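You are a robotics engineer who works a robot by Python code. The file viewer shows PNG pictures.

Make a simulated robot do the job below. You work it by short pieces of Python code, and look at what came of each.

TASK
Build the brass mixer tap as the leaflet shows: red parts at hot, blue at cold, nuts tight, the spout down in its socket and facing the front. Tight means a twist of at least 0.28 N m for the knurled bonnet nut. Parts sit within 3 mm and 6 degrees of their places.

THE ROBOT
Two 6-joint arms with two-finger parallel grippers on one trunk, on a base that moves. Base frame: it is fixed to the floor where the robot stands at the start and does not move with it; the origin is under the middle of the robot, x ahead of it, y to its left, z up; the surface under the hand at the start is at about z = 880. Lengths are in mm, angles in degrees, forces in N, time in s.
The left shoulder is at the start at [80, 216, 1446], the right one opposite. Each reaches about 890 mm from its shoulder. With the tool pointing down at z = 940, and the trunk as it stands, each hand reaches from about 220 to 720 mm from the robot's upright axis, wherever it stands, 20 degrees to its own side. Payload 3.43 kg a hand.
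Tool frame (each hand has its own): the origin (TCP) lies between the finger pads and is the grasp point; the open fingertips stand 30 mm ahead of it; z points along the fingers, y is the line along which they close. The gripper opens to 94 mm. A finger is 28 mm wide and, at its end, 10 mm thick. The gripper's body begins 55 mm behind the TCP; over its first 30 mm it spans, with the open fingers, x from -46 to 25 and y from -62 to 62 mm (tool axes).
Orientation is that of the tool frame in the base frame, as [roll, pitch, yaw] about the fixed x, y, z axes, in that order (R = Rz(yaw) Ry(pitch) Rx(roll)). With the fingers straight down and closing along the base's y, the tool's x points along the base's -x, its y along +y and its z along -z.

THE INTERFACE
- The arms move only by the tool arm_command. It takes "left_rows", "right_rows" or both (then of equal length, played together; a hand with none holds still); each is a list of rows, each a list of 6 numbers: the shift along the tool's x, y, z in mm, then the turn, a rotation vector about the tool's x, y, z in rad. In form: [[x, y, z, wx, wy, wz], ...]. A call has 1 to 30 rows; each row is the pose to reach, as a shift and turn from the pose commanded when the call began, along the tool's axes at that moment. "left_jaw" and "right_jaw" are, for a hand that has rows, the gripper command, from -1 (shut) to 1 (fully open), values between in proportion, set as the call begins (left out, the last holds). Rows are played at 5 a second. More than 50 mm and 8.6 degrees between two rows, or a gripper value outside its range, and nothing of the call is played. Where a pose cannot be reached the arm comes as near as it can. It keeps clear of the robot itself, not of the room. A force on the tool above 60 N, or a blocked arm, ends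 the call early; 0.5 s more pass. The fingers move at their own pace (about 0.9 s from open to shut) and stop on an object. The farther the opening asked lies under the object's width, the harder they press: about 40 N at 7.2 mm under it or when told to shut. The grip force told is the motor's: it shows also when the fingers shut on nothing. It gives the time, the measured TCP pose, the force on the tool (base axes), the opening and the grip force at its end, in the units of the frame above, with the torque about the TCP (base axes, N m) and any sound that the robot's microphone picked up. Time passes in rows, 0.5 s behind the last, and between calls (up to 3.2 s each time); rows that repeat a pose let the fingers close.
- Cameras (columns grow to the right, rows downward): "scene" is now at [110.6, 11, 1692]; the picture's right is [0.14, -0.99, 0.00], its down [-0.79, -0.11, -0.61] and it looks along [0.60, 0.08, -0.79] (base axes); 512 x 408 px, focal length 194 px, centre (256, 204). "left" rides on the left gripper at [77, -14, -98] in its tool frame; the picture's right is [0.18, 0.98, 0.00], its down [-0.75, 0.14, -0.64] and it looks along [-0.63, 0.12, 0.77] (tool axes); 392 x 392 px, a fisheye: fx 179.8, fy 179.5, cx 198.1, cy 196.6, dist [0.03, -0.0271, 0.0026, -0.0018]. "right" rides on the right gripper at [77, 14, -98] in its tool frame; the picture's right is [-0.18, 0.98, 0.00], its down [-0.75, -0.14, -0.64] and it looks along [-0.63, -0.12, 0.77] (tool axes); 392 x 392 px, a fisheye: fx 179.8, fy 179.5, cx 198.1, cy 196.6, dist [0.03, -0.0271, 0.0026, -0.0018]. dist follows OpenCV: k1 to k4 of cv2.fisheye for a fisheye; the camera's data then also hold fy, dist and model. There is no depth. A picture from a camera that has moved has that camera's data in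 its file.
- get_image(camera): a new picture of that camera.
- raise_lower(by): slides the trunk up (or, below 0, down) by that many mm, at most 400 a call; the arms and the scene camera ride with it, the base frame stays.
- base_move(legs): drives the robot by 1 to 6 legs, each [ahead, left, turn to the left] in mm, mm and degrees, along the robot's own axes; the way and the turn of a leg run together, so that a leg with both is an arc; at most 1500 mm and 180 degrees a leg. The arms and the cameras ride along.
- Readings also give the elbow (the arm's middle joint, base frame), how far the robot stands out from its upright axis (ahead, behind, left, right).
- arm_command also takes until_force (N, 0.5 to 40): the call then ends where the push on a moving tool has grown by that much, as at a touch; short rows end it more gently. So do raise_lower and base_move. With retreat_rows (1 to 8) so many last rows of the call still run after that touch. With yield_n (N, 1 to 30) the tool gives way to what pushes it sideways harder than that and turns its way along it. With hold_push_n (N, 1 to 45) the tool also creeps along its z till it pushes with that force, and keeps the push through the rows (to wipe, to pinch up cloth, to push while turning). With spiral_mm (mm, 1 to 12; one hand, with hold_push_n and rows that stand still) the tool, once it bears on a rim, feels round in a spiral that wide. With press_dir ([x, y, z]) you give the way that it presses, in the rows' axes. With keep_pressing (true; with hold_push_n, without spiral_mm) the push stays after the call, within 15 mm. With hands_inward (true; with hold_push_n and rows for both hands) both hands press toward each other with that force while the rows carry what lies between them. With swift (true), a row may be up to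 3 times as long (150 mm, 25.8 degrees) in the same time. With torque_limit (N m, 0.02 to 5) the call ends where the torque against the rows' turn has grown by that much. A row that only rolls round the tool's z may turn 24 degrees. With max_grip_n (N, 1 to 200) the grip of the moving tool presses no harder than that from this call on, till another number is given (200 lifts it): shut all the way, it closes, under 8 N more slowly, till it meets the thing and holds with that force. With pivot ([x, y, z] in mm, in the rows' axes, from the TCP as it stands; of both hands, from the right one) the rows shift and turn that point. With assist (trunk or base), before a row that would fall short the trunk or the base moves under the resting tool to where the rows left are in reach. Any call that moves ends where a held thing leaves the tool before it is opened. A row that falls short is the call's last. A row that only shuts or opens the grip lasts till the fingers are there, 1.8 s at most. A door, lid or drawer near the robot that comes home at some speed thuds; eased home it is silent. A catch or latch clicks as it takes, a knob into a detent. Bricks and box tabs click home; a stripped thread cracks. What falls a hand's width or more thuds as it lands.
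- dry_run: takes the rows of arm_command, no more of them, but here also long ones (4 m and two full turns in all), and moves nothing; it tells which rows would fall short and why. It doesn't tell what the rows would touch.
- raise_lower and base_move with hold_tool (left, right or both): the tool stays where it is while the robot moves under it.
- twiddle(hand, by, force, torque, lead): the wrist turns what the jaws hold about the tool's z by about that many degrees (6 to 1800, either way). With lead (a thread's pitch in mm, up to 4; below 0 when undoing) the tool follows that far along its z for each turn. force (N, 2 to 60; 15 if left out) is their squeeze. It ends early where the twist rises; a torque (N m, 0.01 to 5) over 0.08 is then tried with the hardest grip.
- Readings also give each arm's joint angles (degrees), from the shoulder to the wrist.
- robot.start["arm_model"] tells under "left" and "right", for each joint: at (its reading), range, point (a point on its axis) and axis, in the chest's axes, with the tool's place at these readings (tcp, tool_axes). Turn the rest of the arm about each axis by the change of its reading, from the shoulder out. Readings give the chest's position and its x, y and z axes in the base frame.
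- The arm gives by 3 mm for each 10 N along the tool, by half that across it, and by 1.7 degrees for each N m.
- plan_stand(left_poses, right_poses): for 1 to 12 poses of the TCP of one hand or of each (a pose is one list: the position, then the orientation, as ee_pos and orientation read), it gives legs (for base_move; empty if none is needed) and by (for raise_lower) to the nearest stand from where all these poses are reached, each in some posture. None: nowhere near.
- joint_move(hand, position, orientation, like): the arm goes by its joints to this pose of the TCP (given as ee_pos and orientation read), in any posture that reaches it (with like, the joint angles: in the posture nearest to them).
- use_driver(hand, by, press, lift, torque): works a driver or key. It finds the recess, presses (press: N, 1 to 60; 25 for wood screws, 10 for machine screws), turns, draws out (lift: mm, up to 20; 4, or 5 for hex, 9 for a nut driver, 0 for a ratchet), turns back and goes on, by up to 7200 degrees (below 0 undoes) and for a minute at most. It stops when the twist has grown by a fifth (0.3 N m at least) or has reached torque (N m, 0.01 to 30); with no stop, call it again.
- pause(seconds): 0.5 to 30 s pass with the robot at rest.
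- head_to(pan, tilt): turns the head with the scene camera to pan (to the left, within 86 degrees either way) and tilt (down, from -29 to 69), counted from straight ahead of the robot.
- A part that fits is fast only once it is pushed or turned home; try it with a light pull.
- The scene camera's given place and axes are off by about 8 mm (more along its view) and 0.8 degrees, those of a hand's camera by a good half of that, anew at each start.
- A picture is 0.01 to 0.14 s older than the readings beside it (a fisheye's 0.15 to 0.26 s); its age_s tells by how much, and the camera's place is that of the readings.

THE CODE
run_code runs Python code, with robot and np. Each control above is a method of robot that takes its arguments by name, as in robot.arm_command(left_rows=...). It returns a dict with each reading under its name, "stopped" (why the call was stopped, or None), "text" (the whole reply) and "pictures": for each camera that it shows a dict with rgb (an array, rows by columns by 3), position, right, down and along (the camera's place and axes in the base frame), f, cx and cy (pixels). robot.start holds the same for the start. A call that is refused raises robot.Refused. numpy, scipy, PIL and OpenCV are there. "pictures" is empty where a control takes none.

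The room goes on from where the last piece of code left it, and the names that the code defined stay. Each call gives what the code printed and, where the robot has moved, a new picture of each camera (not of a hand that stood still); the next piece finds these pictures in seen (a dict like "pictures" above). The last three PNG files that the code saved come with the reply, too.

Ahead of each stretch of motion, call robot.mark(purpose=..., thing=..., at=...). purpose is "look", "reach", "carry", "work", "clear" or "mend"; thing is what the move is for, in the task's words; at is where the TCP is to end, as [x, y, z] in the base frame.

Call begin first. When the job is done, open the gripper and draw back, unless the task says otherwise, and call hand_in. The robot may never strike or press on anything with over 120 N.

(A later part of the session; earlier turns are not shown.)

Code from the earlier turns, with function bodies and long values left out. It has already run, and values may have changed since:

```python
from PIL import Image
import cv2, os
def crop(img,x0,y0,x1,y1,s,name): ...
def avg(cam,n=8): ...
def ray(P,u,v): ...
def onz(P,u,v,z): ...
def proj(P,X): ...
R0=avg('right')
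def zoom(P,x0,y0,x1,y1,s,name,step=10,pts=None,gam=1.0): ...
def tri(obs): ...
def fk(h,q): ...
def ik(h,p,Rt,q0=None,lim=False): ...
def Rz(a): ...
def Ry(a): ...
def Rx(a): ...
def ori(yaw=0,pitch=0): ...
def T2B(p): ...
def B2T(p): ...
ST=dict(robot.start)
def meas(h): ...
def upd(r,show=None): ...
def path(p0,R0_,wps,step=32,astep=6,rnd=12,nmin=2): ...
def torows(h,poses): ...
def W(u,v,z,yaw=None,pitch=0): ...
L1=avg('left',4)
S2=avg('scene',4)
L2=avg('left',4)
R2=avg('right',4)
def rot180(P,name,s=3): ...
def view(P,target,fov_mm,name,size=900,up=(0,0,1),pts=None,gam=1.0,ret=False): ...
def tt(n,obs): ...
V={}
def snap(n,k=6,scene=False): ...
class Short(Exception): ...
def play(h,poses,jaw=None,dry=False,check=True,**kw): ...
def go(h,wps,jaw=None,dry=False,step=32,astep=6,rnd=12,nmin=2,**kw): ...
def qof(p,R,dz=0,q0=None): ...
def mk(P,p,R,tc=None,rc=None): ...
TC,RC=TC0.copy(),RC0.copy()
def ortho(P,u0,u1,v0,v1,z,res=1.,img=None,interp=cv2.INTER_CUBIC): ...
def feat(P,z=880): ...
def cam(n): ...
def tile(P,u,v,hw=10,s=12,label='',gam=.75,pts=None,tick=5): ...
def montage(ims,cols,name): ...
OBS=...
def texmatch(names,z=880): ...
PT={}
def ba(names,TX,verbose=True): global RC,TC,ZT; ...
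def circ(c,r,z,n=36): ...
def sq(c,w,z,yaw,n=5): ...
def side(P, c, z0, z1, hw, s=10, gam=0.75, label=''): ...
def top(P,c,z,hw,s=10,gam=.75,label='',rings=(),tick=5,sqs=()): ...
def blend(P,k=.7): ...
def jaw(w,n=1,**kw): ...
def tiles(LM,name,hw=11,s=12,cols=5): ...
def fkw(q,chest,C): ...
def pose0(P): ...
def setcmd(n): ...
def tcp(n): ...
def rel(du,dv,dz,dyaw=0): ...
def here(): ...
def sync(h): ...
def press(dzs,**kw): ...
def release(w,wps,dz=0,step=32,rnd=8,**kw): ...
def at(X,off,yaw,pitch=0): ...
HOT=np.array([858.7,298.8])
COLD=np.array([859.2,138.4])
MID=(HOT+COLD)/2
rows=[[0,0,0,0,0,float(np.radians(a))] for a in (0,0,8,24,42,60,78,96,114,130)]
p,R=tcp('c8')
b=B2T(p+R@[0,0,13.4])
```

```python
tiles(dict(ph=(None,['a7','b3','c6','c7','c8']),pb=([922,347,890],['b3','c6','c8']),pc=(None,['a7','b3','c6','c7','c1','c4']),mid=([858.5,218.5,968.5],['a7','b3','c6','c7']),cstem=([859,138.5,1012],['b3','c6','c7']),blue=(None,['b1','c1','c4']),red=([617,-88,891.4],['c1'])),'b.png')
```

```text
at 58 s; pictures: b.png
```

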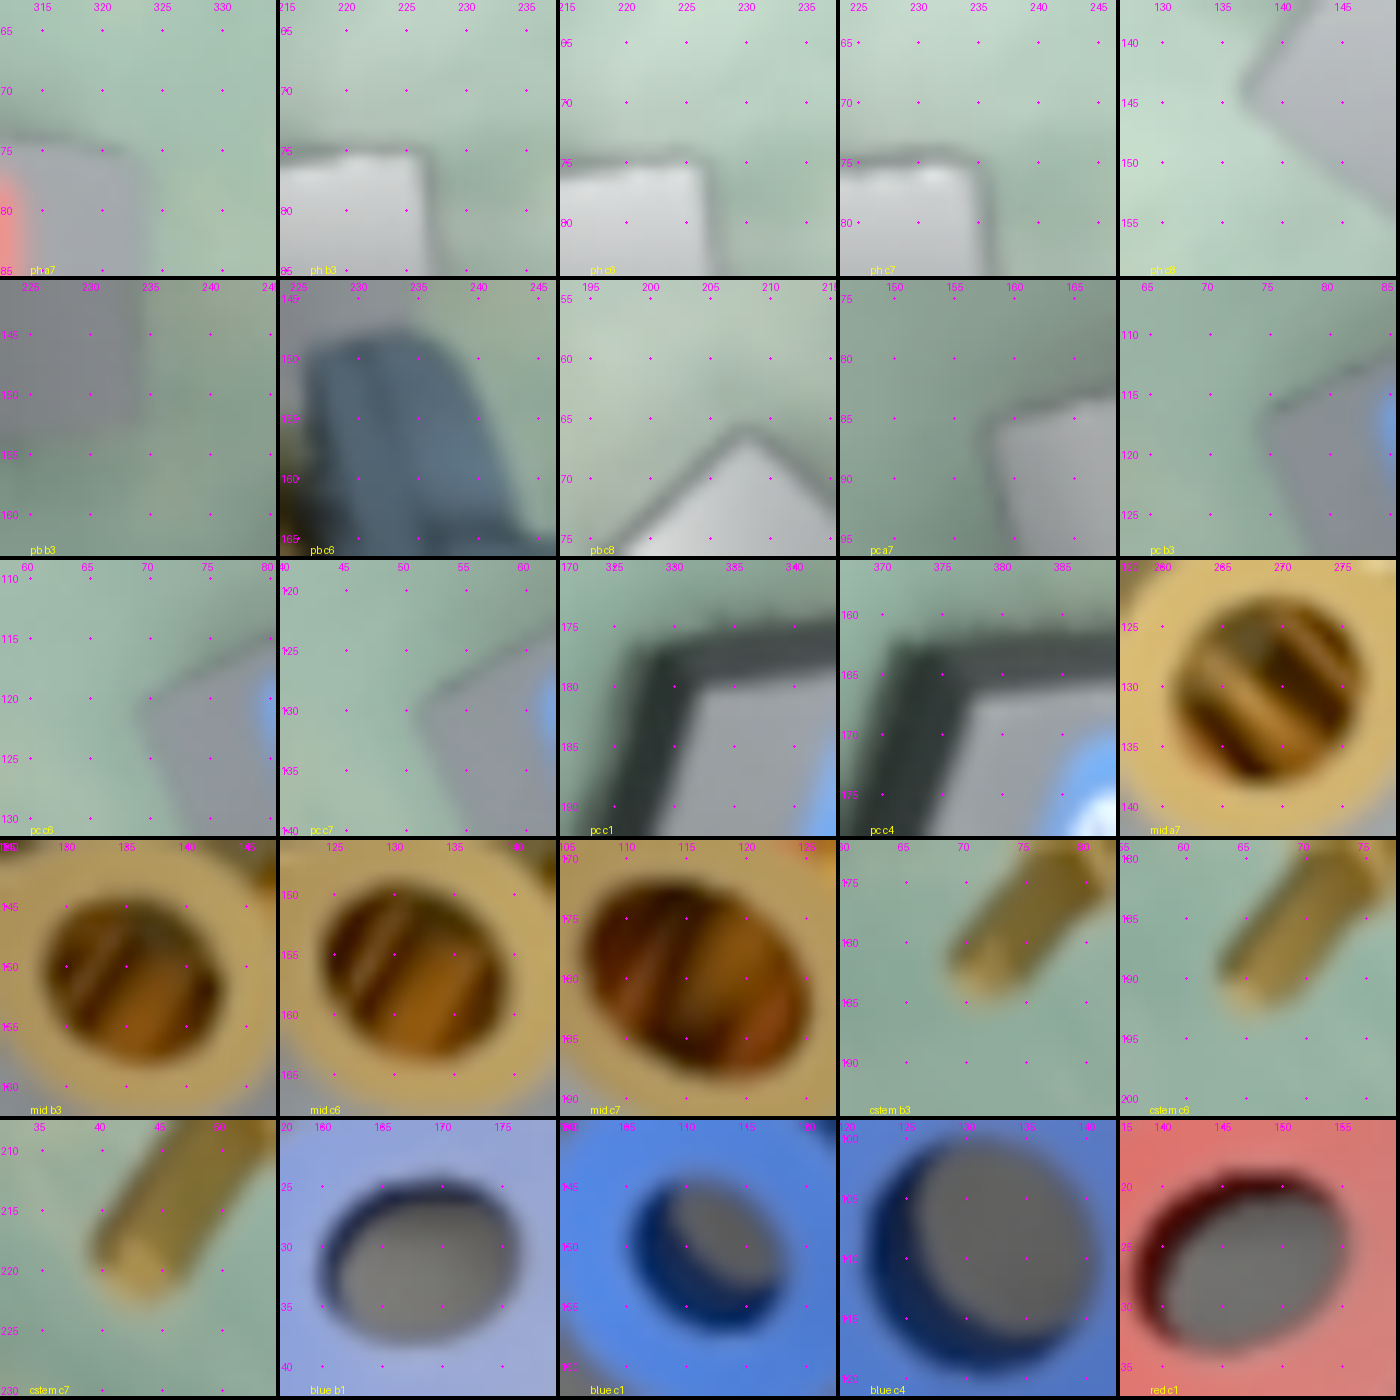

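```python
OBS['ph'].update(a7=(323.8,75.1),b3=(226.1,75.2),c6=(226.3,75.0),c7=(234.4,75.1),c8=(136.2,144.7))
OBS['pb']=dict(b3=(234.7,152.7),c8=(208.1,66.2))
OBS['pc'].update(a7=(158.0,85.4),b3=(73.4,116.7),c6=(68.7,120.6),c7=(50.4,129.8),c1=(332.2,179.8),c4=(377.8,166.8))
OBS['mid']=dict(a6=(307.1,118.6),a7=(268.9,130.3),b3=(135.5,151.3),c6=(131.6,156.3),c7=(115.8,180.1))
OBS['cstem']=dict(b3=(71.2,184.3),c6=(65.2,191.6),c7=(42.5,221.6))
OBS['blue'].update(b1=(168.1,31.2),c1=(111.9,150.6),c4=(131.5,109.7))
names=['r0','r2','r3','a1','a2','a3','a4','a6','a7','b1','b3','c1','c4','c6','c7','c8']
import time; t0=time.time()
TX=texmatch(names,ZT); print(len(TX)); ba(names,TX); print(time.time()-t0)
for n in ('c7','c8'): print(B2T(tcp(n)[0]))
```

```text
233
cal [ -1.03  -2.17  -0.66   0.16  -0.32  -0.48 878.25  13.27   0.73] sd [0.36 0.18 0.58 0.04 0.06 0.05 0.61 0.21 0.2 ]
{'fing': (11, 0.36), 'r0_tex': (26, 0.15), 'r2': (1, 0.04), 'r2_tex': (17, 0.17), 'r3': (5, 0.18), 'r3_tex': (79, 0.09), 'a1': (4, 0.11), 'a1_tex': (89, 0.09), 'a2': (8, 0.28), 'a2_tex': (56, 0.12), 'a3': (7, 0.22), 'a3_tex': (33, 0.13), 'a4': (7, 0.23), 'a4_tex': (19, 0.12), 'a6': (10, 0.3), 'a6_tex': (94, 0.1), 'a7': (3, 0.38), 'a7_tex': (103, 0.11), 'b1': (1, 0.17), 'b1_tex': (30, 0.13), 'b3': (5, 0.27), 'b3_tex': (77, 0.09), 'c1': (2, 0.24), 'c1_tex': (18, 0.14), 'c4': (2, 0.09), 'c4_tex': (14, 0.21), 'c6': (4, 0.22), 'c6_tex': (71, 0.1), 'c7': (4, 0.28), 'c7_tex': (43, 0.1), 'c8': (2, 0.24), 'c8_tex': (43, 0.2)}
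r0 [ 0.34 -0.33  0.02  0.   -0.04 -0.05]
r2 [ 0.62 -0.07  0.29 -0.02 -0.04  0.03]
r3 [ 1.13  0.39 -0.13  0.03 -0.    0.04]
a1 [-0.36  0.4   0.5  -0.02  0.   -0.02]
a2 [-0.15 -0.24  0.45  0.02  0.03 -0.01]
a3 [ 0.34  0.32 -0.31  0.01 -0.03  0.03]
a4 [-0.46 -0.02  0.27  0.02 -0.01 -0.05]
a6 [ 0.85 -0.23 -1.49 -0.04 -0.01 -0.07]
a7 [-0.04 -0.96  0.25 -0.07  0.    0.01]
b1 [-0.18 -0.1  -0.37 -0.01  0.01 -0.  ]
b3 [ 0.05 -0.02 -0.02  0.02 -0.01 -0.01]
c1 [-0.05 -0.01  0.64  0.03  0.   -0.01]
c4 [-0.14 -0.17  0.18 -0.01  0.    0.02]
c6 [-0.41  0.47  0.2  -0.02  0.04 -0.01]
c7 [-0.44  0.23 -0.47  0.03 -0.   -0.  ]
c8 [ 0.16 -0.14 -0.61  0.01 -0.02  3.26]
nut1 [739.53 -68.99 902.03] [0.38 0.32 0.69]
blue [ 716.35 -152.83  891.8 ] [0.38 0.31 0.73]
rstem [ 836.35 -150.73  951.46] [0.55 0.35 0.75]
bstem [ 793.15 -160.46  951.15] [0.57 0.36 0.87]
pc [793.72  88.97 890.45] [0.34 0.28 0.66]
ph [793.44 347.36 890.81] [0.4  0.34 0.77]
tc [872.16   4.1  896.27] [0.52 0.44 0.78]
nut2 [ 838.28 -240.97  901.8 ] [0.74 0.75 1.06]
cold [858.06 138.   972.98] [0.56 0.5  1.03]
hot [857.7  298.3  972.95] [0.74 1.07 1.04]
pb [921.06 347.22 893.55] [0.49 0.42 1.57]
mid [857.88 218.24 968.29] [0.37 0.29 0.73]
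cstem [ 859.8   137.87 1013.23] [0.86 1.67 1.3 ]
14.901471138000488
[858.41 298.42 999.86]
[857.11 297.67 998.89]
at 58 s; pictures: none, as the robot has not moved
```

```python
HOT=np.array([857.7,298.3]); COLD=np.array([858.1,138.2]); MID=(HOT+COLD)/2
names.remove('c8')
r=upd(robot.twiddle(hand='right',by=1260,force=15,torque=0.4,lead=2),'right'); sync('right'); print(B2T(here()[0]))
P=snap('c9'); p,R=tcp('c9'); print(B2T(p))
montage([side(cam('c9'),HOT,925,1020,30,8)],1,'b.png')
```

```text
STOPPED: the twist at the wrist rose to the torque asked for
t 117.7 T [857.4  297.95 991.3 ] ori [180.0, 0.6, -140.8] F [-0.7, -0.3, -0.3] M [0.03, 0.0, 0.03] w 66.6 gf 0.1 q [-9.4, 43.8, 0.0, 50.8, 0.2, -94.0, -7.9] chest [149.0, 257.9, 1445.2]
>> fingers rolled: 973.0
>> strokes: 8
>> stopped: the twist at the wrist rose to the torque asked for
[857.56 299.07 992.48]
[857.42 299.1  992.71]
at 118 s; pictures: scene, right, b.png
```

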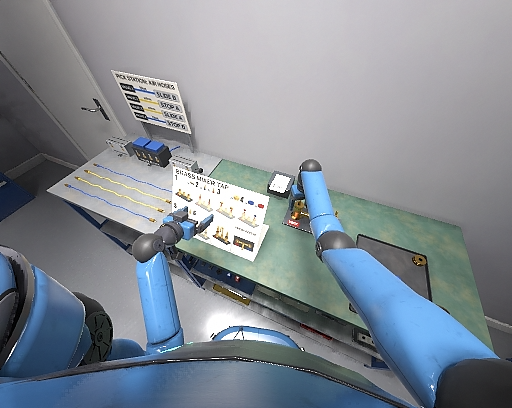

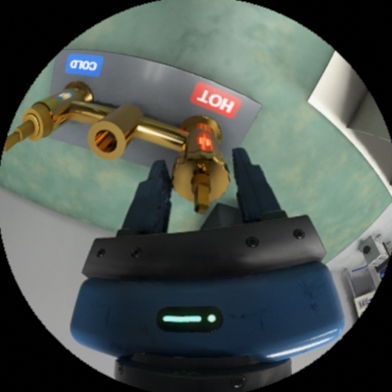

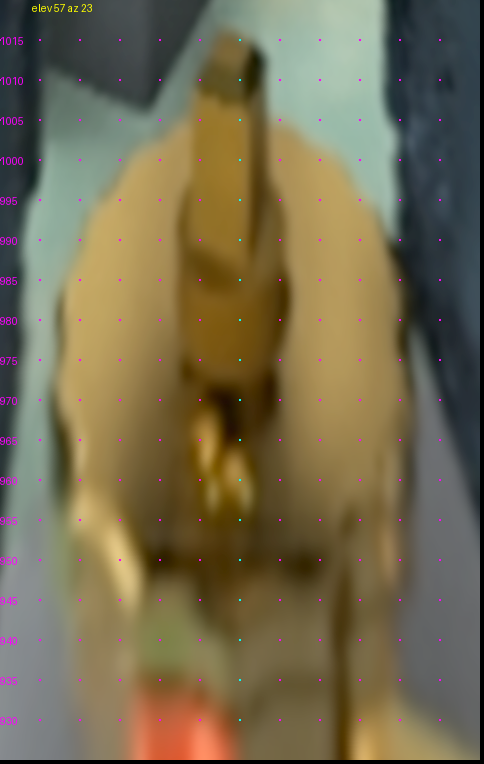

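```python
_path=path
def path(*a,**k):
    ps=_path(*a,**k)
    if len(ps)>1 and len(ps)<30 and np.linalg.norm(ps[-1][0]-ps[-2][0])>2.5:
        mid=(ps[-1][0]*.8+ps[-2][0]*.2,ps[-1][1]); ps=ps[:-1]+[mid,ps[-1]]
    return ps
setcmd('c9')
robot.mark(purpose='reach',thing='second bonnet nut',at=T2B([838.3,-241,927.5]).tolist())
go('right',[W(857.5,299,1058),W(856,110,1056),W(838.3,-241,965,0),W(838.3,-241,945)],step=32,rnd=9)
P=snap('d1',scene=True); print(B2T(tcp('d1')[0]))
montage([top(cam('d1'),PT['nut2'],901.8,40,7,rings=(7.3,22)),top(cam('d1'),PT['nut2'],896,40,7)],3,'b.png')
```

```text
tcp [857.42 299.1  992.71]
t 122.2 T [ 838.4  -241.98  945.3 ] ori [179.7, -0.1, -172.9] F [-0.3, -0.1, 0.3] M [-0.01, 0.0, -0.01] w 66.6 gf 0.1 q [44.1, 47.7, 0.0, 34.6, 0.2, -82.6, -29.3] chest [148.8, 257.8, 1445.3]
>> right joints allow a turn about the tool's z of: [200.0, -140.0]
  meas-cmd [ 0.1  -0.98  0.3 ] [0.29 0.14 0.2 ]
[ 838.51 -241.1   945.2 ]
at 122 s; pictures: scene, right, b.png
```

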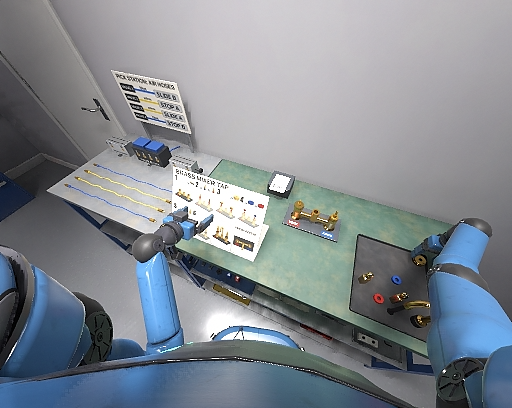

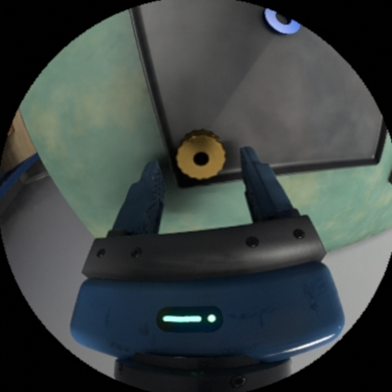

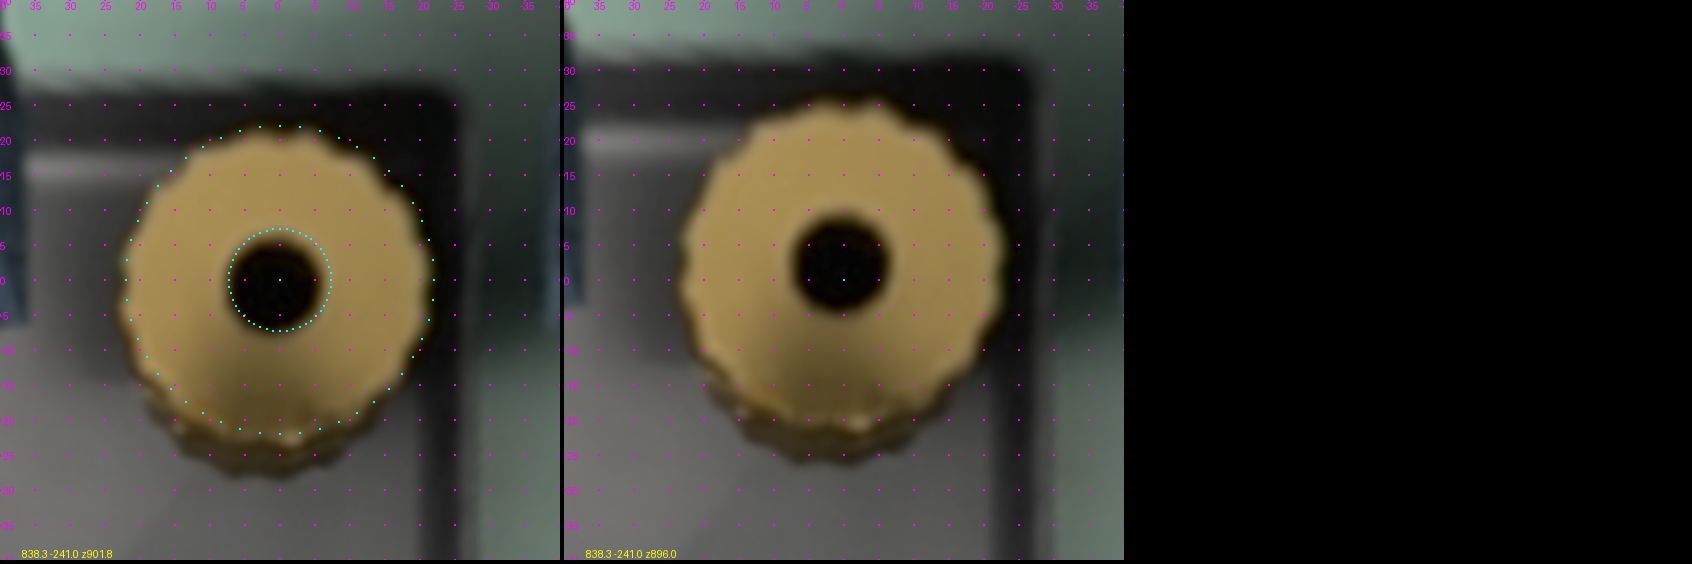

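```python
setcmd('d1')
r=go('right',[W(837.5,-240.5,939,0),W(837.5,-240.5,927.0)],jaw=50,step=5,rnd=2,until_force=4)
P=snap('d2'); c=B2T(tcp('d2')[0]); print(c)
montage([top(cam('d2'),c,901.8,40,7,rings=(7.3,22)),top(cam('d2'),c,896,40,7)],3,'b.png')
```

```text
tcp [ 838.51 -241.1   945.2 ]
t 123.9 T [ 838.99 -242.15  928.  ] ori [-179.4, 0.2, -173.5] F [0.7, -0.3, 2.0] M [-0.07, 0.02, 0.03] w 49.7 gf 0.5 q [43.9, 48.8, 0.0, 29.2, -0.4, -77.7, -28.4] chest [148.5, 257.7, 1445.3]
>> right joints allow a turn about the tool's z of: [200.0, -140.0]
  meas-cmd [ 1.49 -1.65  1.  ] [-0.57 -0.27 -0.4 ]
[ 837.91 -240.88  928.16]
at 124 s; pictures: scene, right, b.png
```

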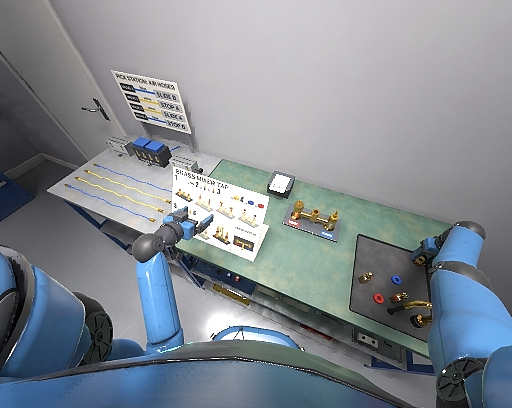

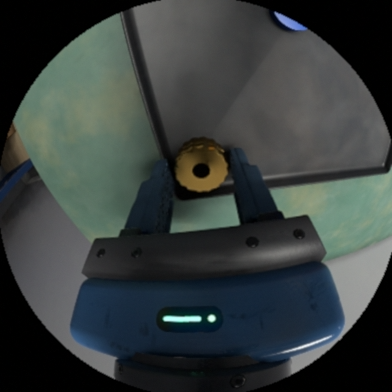

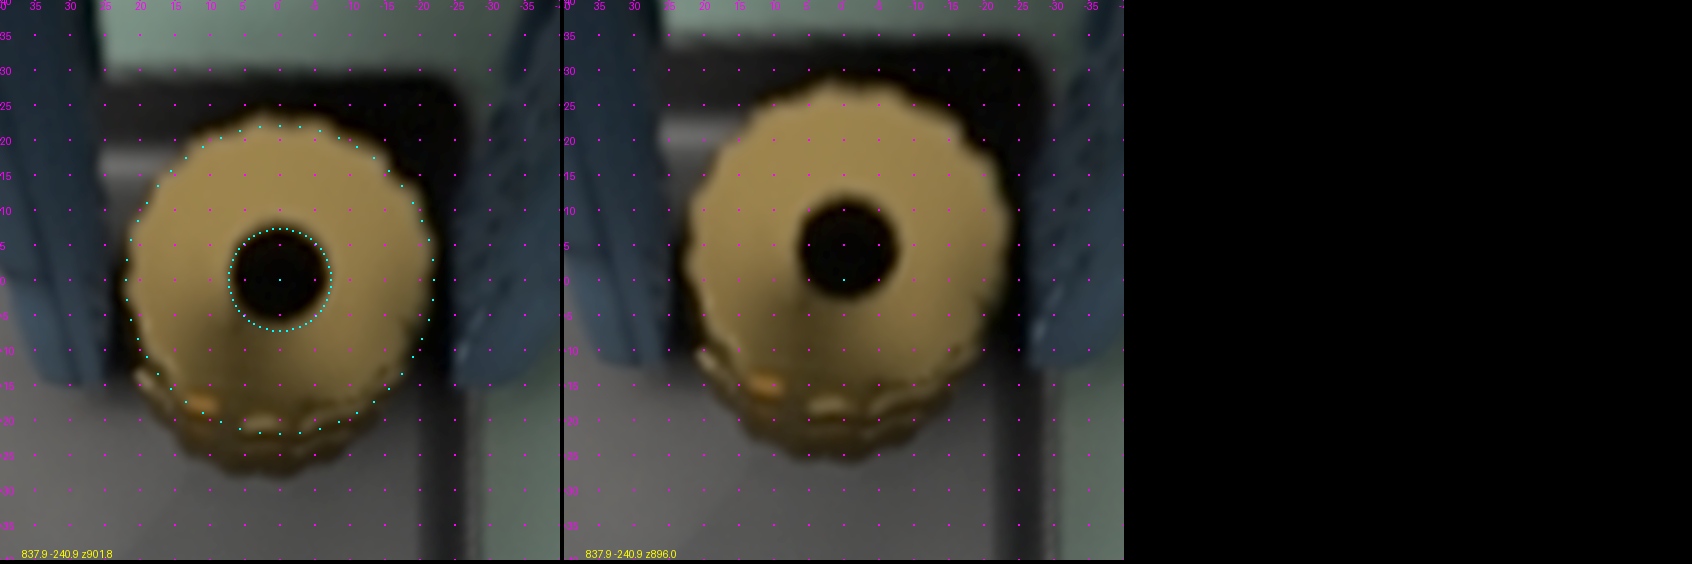

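```python
jaw(0,max_grip_n=22)
assert 38<ST['right_grip_width']<46
P=snap('d3')
robot.mark(purpose='carry',thing='second bonnet nut',at=T2B([858,138.2,1013]).tolist())
go('right',[W(837,-238,940),W(832,-205,955)],step=14,rnd=4)
P=snap('d4'); p,R=tcp('d4'); b=B2T(p+R@[0,0,26]); print(B2T(p),b)
p3,R3_=tcp('d3'); b3=B2T(p3+R3_@[0,0,26])
montage([top(cam('d3'),b3,b3[2],35,8,rings=(7.3,22)),top(cam('d4'),b,b[2],35,8,rings=(7.3,22))],2,'b.png')
```

```text
t 124.7 T [ 839.05 -242.46  928.4 ] ori [-179.8, 0.4, -173.4] F [0.3, -2.4, 3.7] M [0.05, -0.01, 0.03] w 42.5 gf 20.5 q [44.0, 48.9, 0.0, 29.1, -0.1, -77.6, -28.7] chest [148.8, 257.8, 1444.5]
>> right joints allow a turn about the tool's z of: [200.0, -140.0]
t 126.1 T [ 833.04 -205.57  954.5 ] ori [-179.9, 0.3, -173.4] F [-0.1, -1.0, -2.0] M [0.0, 0.02, 0.01] w 42.5 gf 20.4 q [41.2, 39.9, 0.0, 51.0, -0.1, -90.6, -25.9] chest [149.3, 257.7, 1444.5]
>> right joints allow a turn about the tool's z of: [190.0, -140.0]
  meas-cmd [ 1.04 -0.57 -0.5 ] [-0.06 -0.31 -0.3 ]
[ 832.81 -205.48  953.96] [ 832.94 -205.55  927.96]
at 126 s; pictures: scene, right, b.png
```

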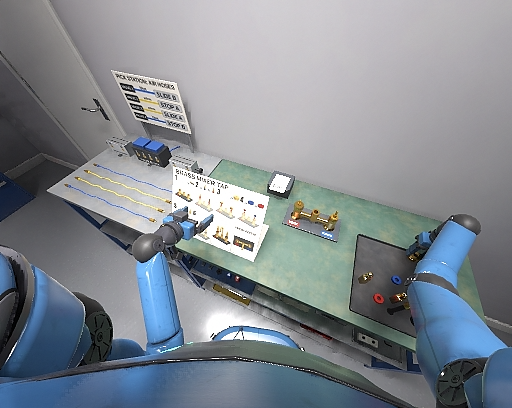

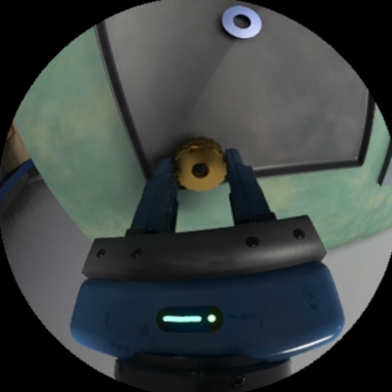

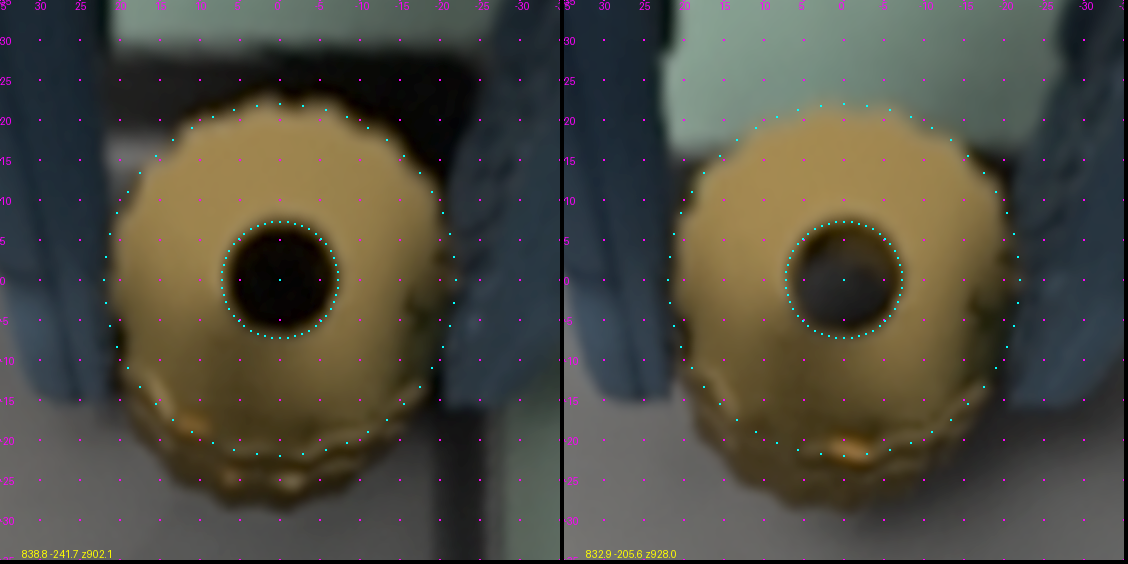

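```python
blend(V['d4'],.5)
go('right',[W(852,-20,1030),W(866,75,1068),W(857.7,138.2,1066,0)],step=28)
P=snap('d5'); p,R=tcp('d5'); b=B2T(p+R@[0,0,26]); print(B2T(p),b)
montage([top(cam('d5'),b,b[2],30,7,rings=(7.3,22)),top(cam('d5'),COLD,973.2,30,7,rings=(12,17)),top(cam('d5'),MID,968.3,30,7,rings=(9.5,17)),top(cam('d5'),HOT,980,30,7,rings=(7,22)),top(cam('d5'),HOT,1012.5,30,7)],3,'b.png')
side(cam('d5'),HOT,925,1020,30,8).save('a.png')
```

```text
t 129.8 T [ 856.57  137.89 1065.7 ] ori [179.9, 0.0, -173.0] F [0.2, -0.3, -1.3] M [0.02, 0.01, 0.02] w 42.5 gf 21.0 q [5.9, 36.7, 0.0, 77.0, 0.1, -113.6, 9.1] chest [148.3, 257.4, 1445.6]
>> right joints allow a turn about the tool's z of: [160.0, -180.0]
  meas-cmd [-1.13 -0.31 -0.3 ] [0.1  0.01 0.1 ]
[ 857.    138.39 1065.98] [ 857.02  138.44 1039.98]
at 130 s; pictures: scene, right, b.png, a.png
```

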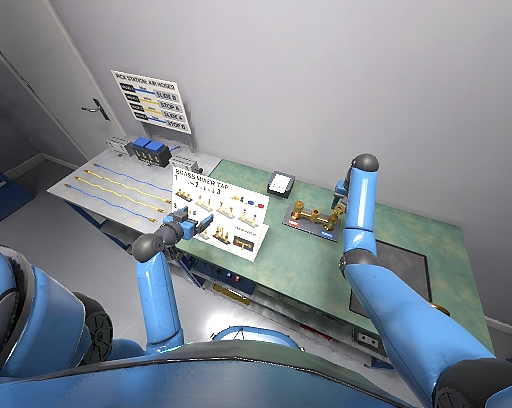

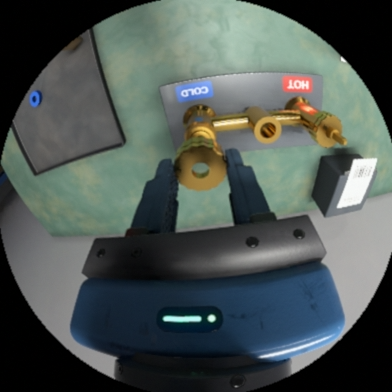

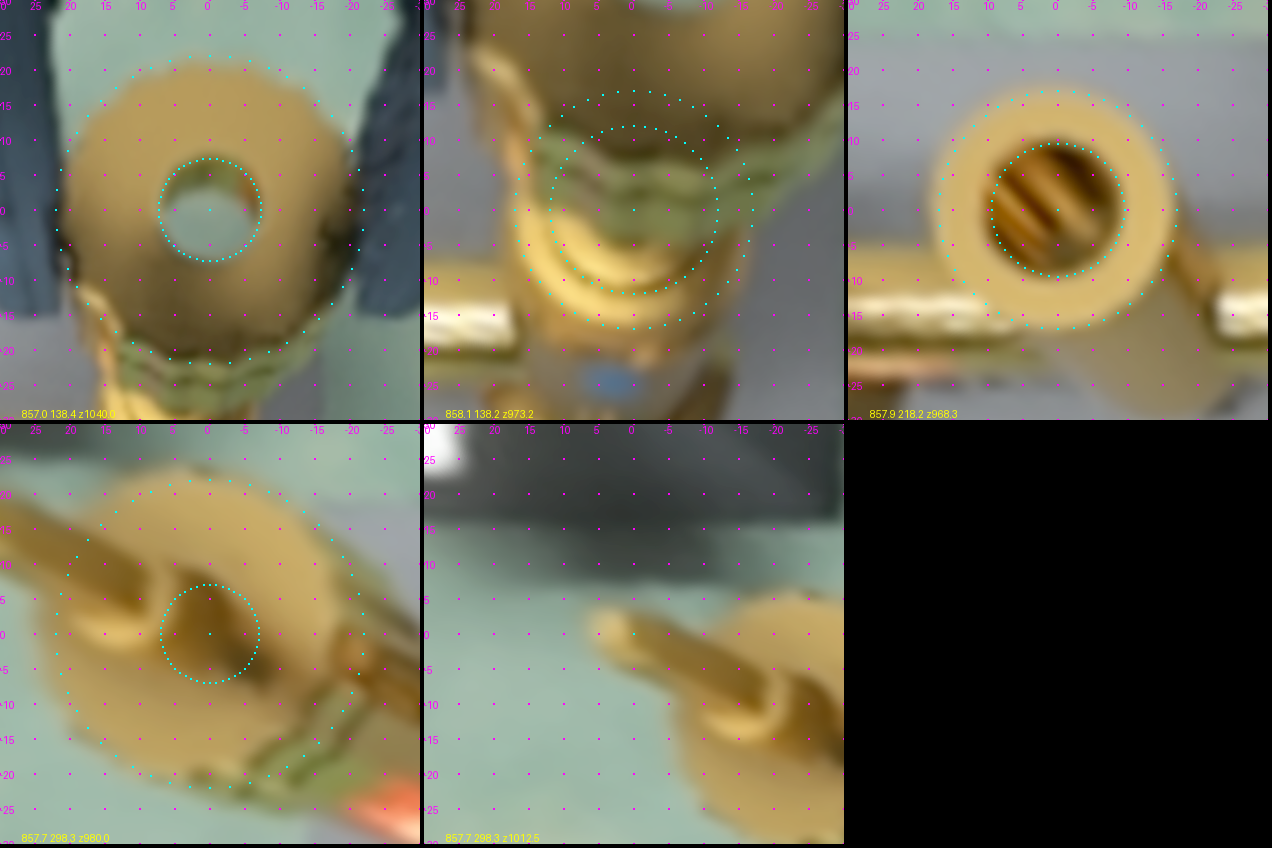

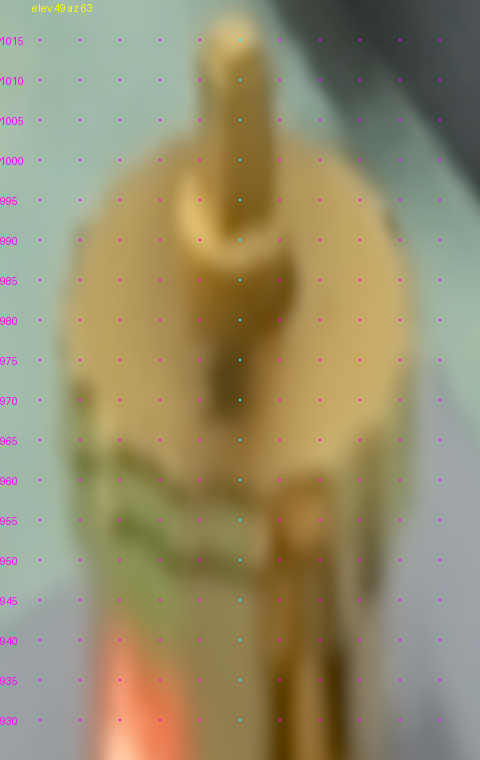

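```python
setcmd('d5')
r=go('right',[W(857.9,138.8,1055,0),W(857.9,138.8,1008)],step=6,rnd=2,until_force=4)
P=snap('d6'); p,R=tcp('d6'); b=B2T(p+R@[0,0,26]); print(B2T(p),b)
montage([top(cam('d6'),b,b[2],30,9,rings=(7.3,22)),top(cam('d6'),MID,968.3,30,9,rings=(9.5,17))],3,'b.png')
```

```text
tcp [ 857.    138.39 1065.98]
STOPPED: stopped in row 11 (right hand): the force on the tool changed by as much as was asked; the commanded pose now lies on the row's line, as far along as the tool got
t 132.9 T [ 857.42  138.29 1013.5 ] ori [179.9, 0.1, -172.9] F [0.2, 0.3, -0.6] M [-0.01, -0.04, 0.03] w 42.5 gf 20.6 q [5.9, 34.8, 0.0, 70.7, 0.1, -105.5, 8.9] chest [148.1, 257.5, 1445.5]
>> right joints allow a turn about the tool's z of: [160.0, -180.0]
>> stopped in row 11 (right hand): the force on the tool changed by as much as was asked; the commanded pose now lies on the row's line, as far along as the tool got
  meas-cmd [-0.48 -0.51  5.5 ] [ 0.11 -0.09  0.2 ]
[ 857.64  138.69 1013.77] [857.65 138.72 987.77]
at 133 s; pictures: scene, right, b.png
```

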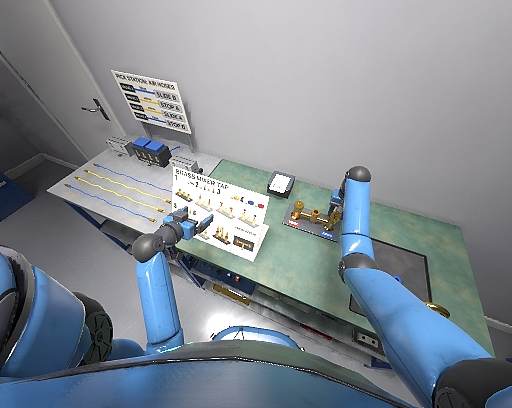

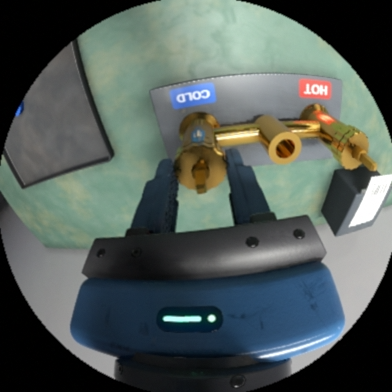

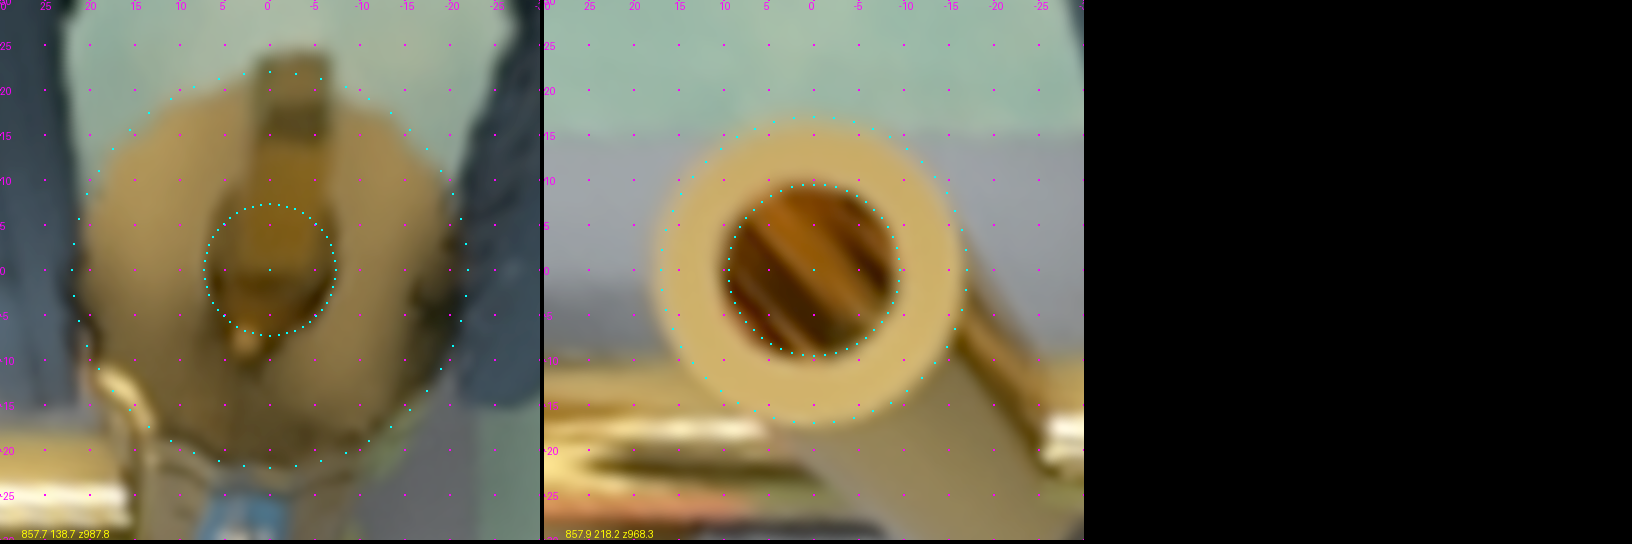

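```python
robot.mark(purpose='work',thing='second bonnet nut',at=T2B([858,138.4,995]).tolist())
rows=[[0,0,0,0,0,float(np.radians(a))] for a in (0,0,8,26,46,66,86,106,126,142,148)]
r=upd(robot.arm_command(right_rows=rows,hold_push_n=5,torque_limit=0.25),'right'); sync('right'); print(B2T(here()[0]))
P=snap('d7'); p,R=tcp('d7'); b=B2T(p+R@[0,0,26]); print(B2T(p),b)
assert not r['stopped']
rows=[[0,0,d,0,0,float(np.radians(-a))] for a,d in ((0,0),(0,0),(0,0),(8,1),(16,2))]
z0=B2T(p)[2]
rows=[[0,0,0,0,0,0]]*3+[[0,0,5,0,0,float(np.radians(-8))],[0,0,10.5,0,0,float(np.radians(-16))]]+[[0,0,10.5,0,0,float(np.radians(-a))] for a in (38,60,82,104,126,142,148)]
r=upd(robot.arm_command(right_rows=rows,right_jaw=54/47-1),'right'); sync('right')
P=snap('d8'); p,R=tcp('d8'); print(B2T(p))
montage([top(cam('d7'),b,b[2],30,9,rings=(7.3,22)),top(cam('d8'),B2T(p),986.7,30,9,rings=(7.3,22))],3,'b.png')
```

```text
t 135.6 T [ 855.86  138.68 1012.5 ] ori [-180.0, 0.1, 39.0] F [-4.6, -0.1, 3.4] M [0.0, 0.01, 0.08] w 42.5 gf 20.4 q [6.0, 34.9, 0.0, 70.4, 0.0, -105.4, 156.9] chest [147.2, 257.0, 1445.5]
>> right joints allow a turn about the tool's z of: [10.0, -330.0]
[ 856.98  137.99 1013.34]
[ 856.8   137.85 1013.33] [856.76 137.83 987.33]
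t 140.1 T [ 858.61  137.24 1000.4 ] ori [-179.7, 0.1, -173.0] F [0.4, 0.0, -0.6] M [0.01, 0.01, -0.02] w 53.4 gf 0.0 q [5.9, 34.5, 0.0, 68.8, -0.3, -103.3, 9.0] chest [149.8, 257.3, 1446.2]
>> right joints allow a turn about the tool's z of: [160.0, -180.0]
[ 858.96  137.38 1000.85]
at 140 s; pictures: scene, right, b.png
```

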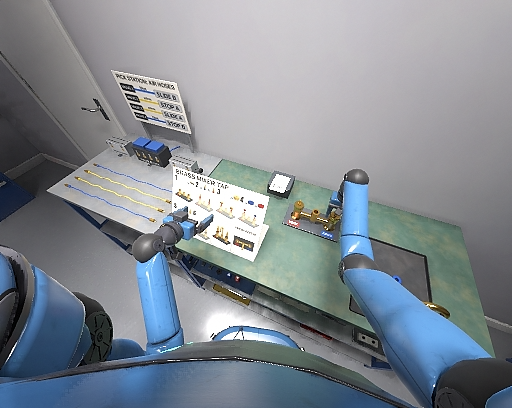

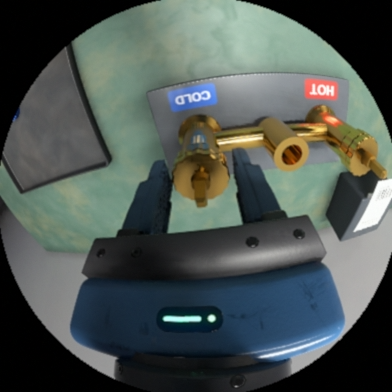

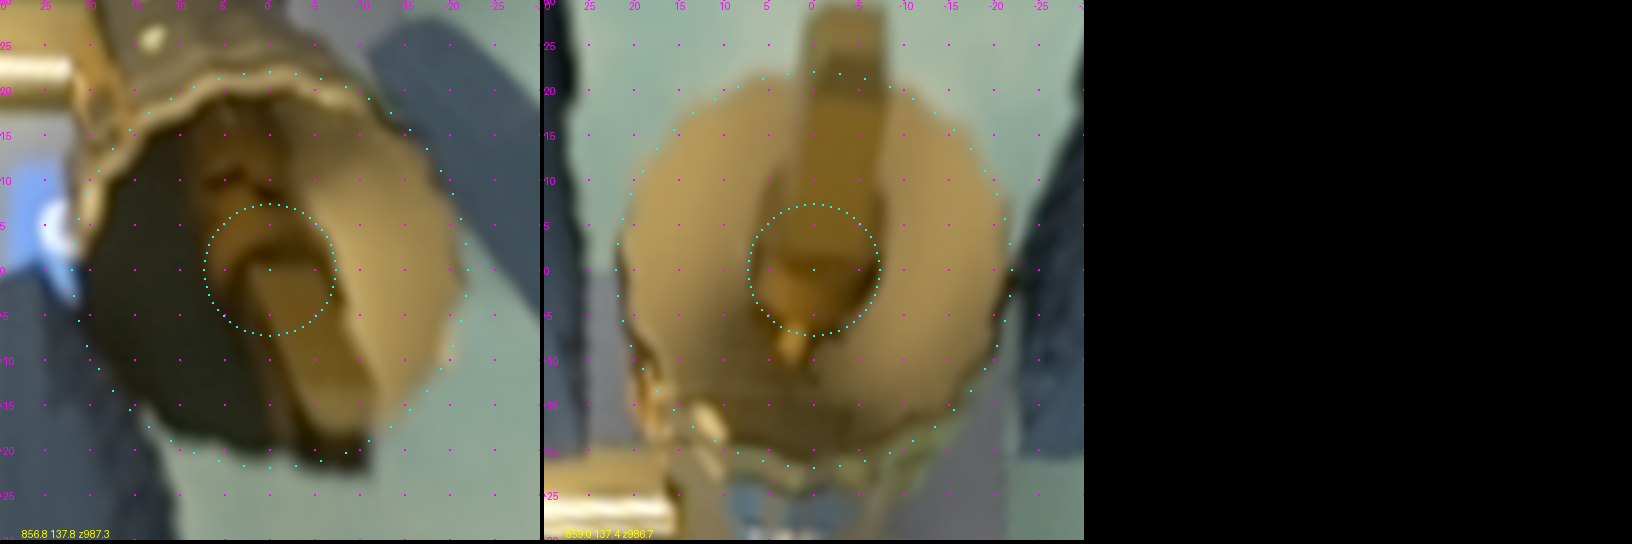

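```python
r=upd(robot.twiddle(hand='right',by=1260,force=15,torque=0.4,lead=2),'right'); sync('right'); print(B2T(here()[0]))
P=snap('d9',scene=True); p,R=tcp('d9'); print(B2T(p))
montage([side(cam('d9'),COLD,925,1020,30,8),side(cam('c9'),HOT,925,1020,30,8),side(cam('d8'),HOT,925,1020,30,8)],3,'b.png')
montage([top(cam('d9'),COLD,980.5,30,9,rings=(7.3,22)),top(cam('c9'),HOT,980.5,30,9,rings=(7.3,22))],3,'a.png')
```

```text
STOPPED: the twist at the wrist rose to the torque asked for
t 200.4 T [856.81 136.55 994.3 ] ori [179.9, -0.4, -159.0] F [-0.2, -0.3, 0.0] M [-0.01, 0.02, -0.01] w 65.7 gf 0.1 q [5.9, 34.6, 0.0, 67.7, -0.1, -102.7, -5.0] chest [149.6, 257.1, 1446.2]
>> fingers rolled: 943.0
>> strokes: 9
>> stopped: the twist at the wrist rose to the torque asked for
[858.18 137.36 995.34]
[857.81 137.78 994.78]
at 200 s; pictures: scene, right, b.png, a.png
```

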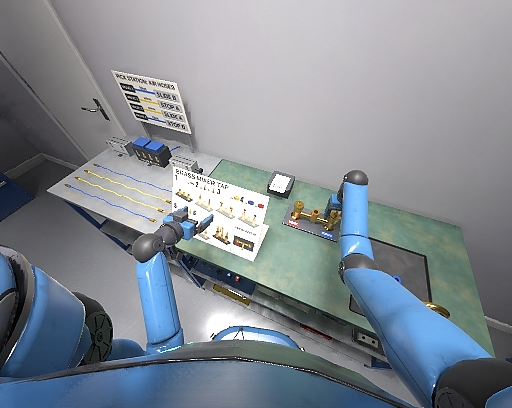

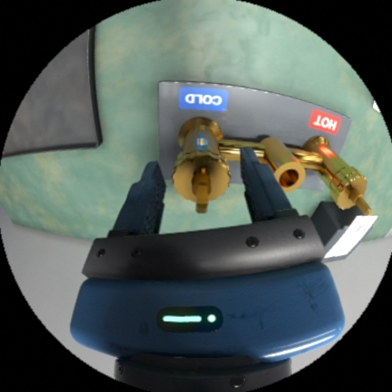

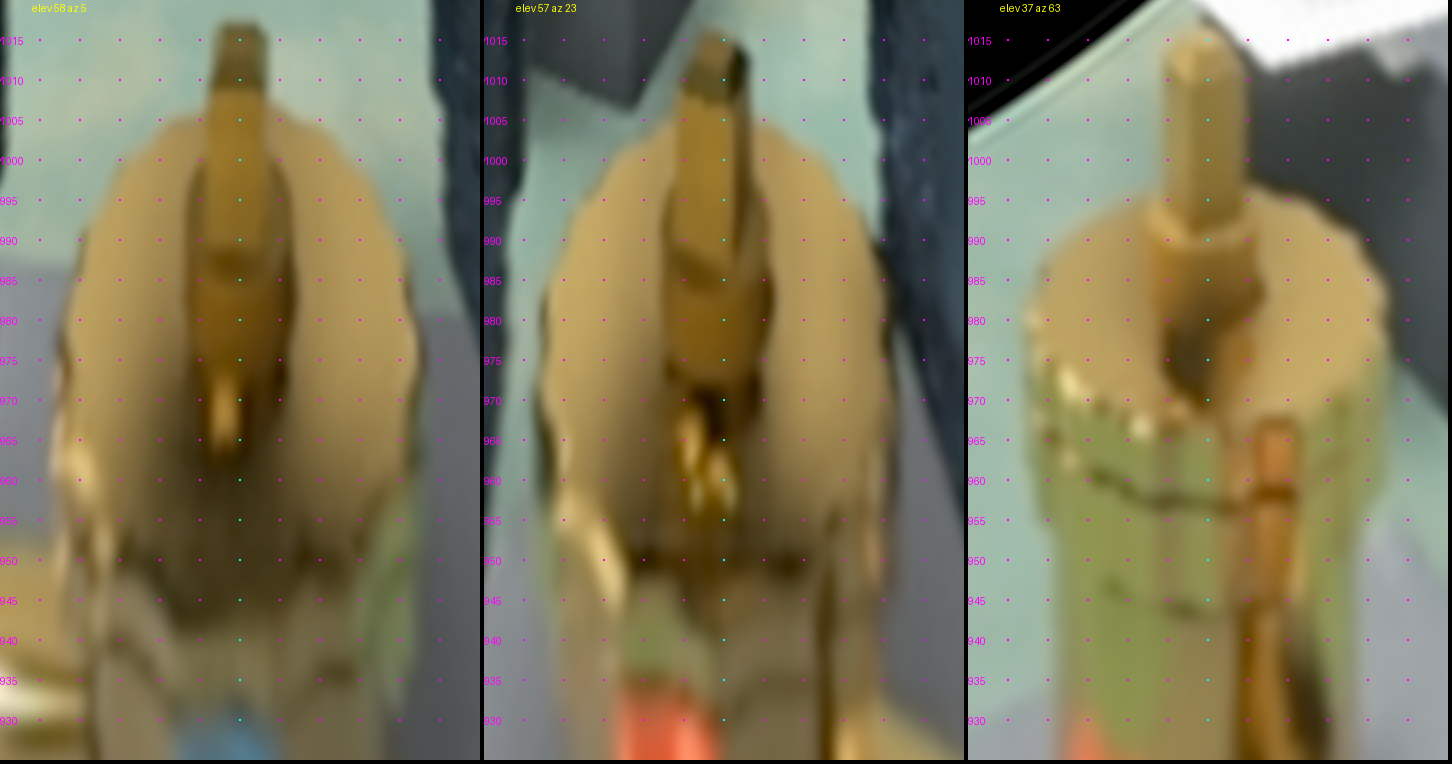

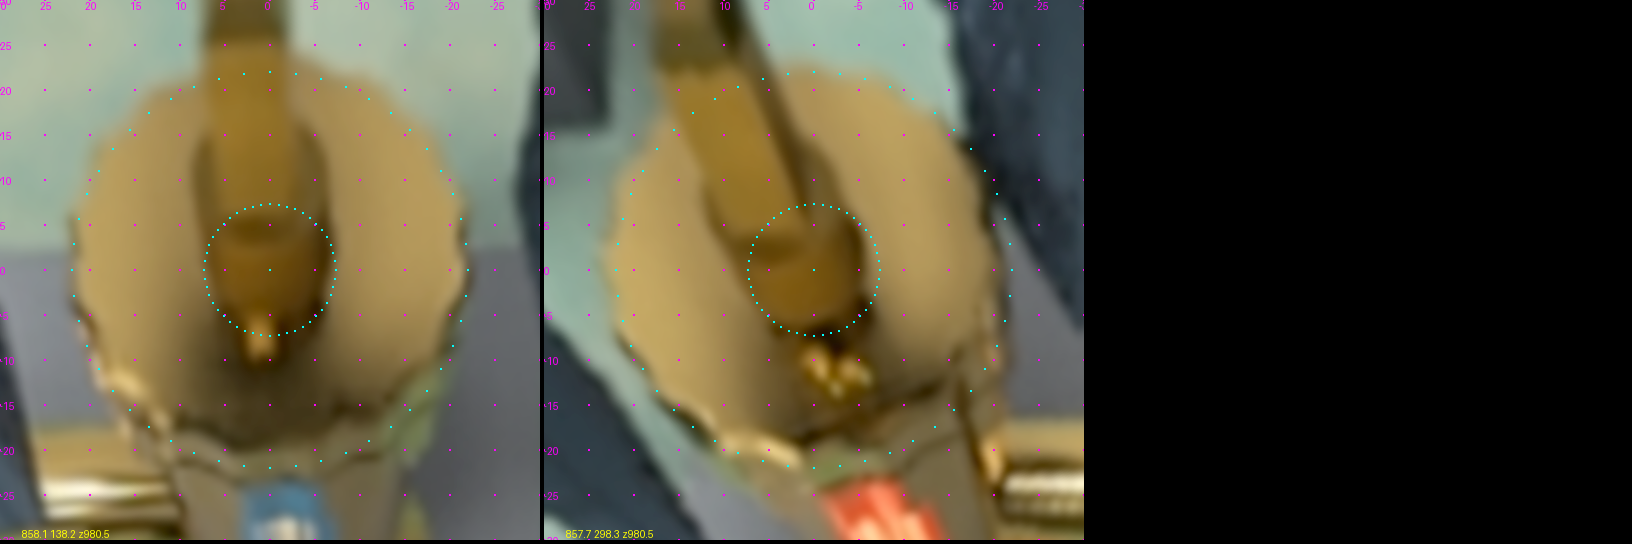

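```python
def toolgrid(p,R,y=0): return [p+R@np.array([x,y,z]) for x in (-46,0,25,77,100) for z in (30,0,-55,-85,-98,-135,-205)]
p,R=R2['meas']; a=view(L2,p+R@[20,0,-80],330,'',700,pts=toolgrid(p,R),gam=.6,ret=True)
p,R=R0['meas']; b=view(L1,p+R@[20,0,-80],330,'',700,pts=toolgrid(p,R),gam=.6,ret=True)
Image.fromarray(np.hstack([a,b])).save('a.png')
ims=[]
for S,(p,R) in ((S2,R2['meas']),(V['s_a2'],tcp('a2')),(V['s_a3'],tcp('a3')),(V['s_a6'],tcp('a6')),(V['s_b1'],tcp('b1')),(V['s_d1'],tcp('d1'))):
    ims.append(Image.fromarray(view(S,p+R@[30,0,-70],260,'',480,pts=[p+R@TC,p+R@[25,62,-55],p+R@[-46,62,-55],p+R@[25,62,-85],p+R@[-46,62,-85]],gam=.7,ret=True)))
montage(ims,3,'b.png')
print(sorted(os.listdir('pics'))[-12:])
```

```text
['391_scene.json', '391_scene.png', '392_scene.json', '392_scene.png', '393_scene.json', '393_scene.png', '394_left.json', '394_left.png', '394_right.json', '394_right.png', '394_scene.json', '394_scene.png']
at 200 s; pictures: a.png, b.png
```

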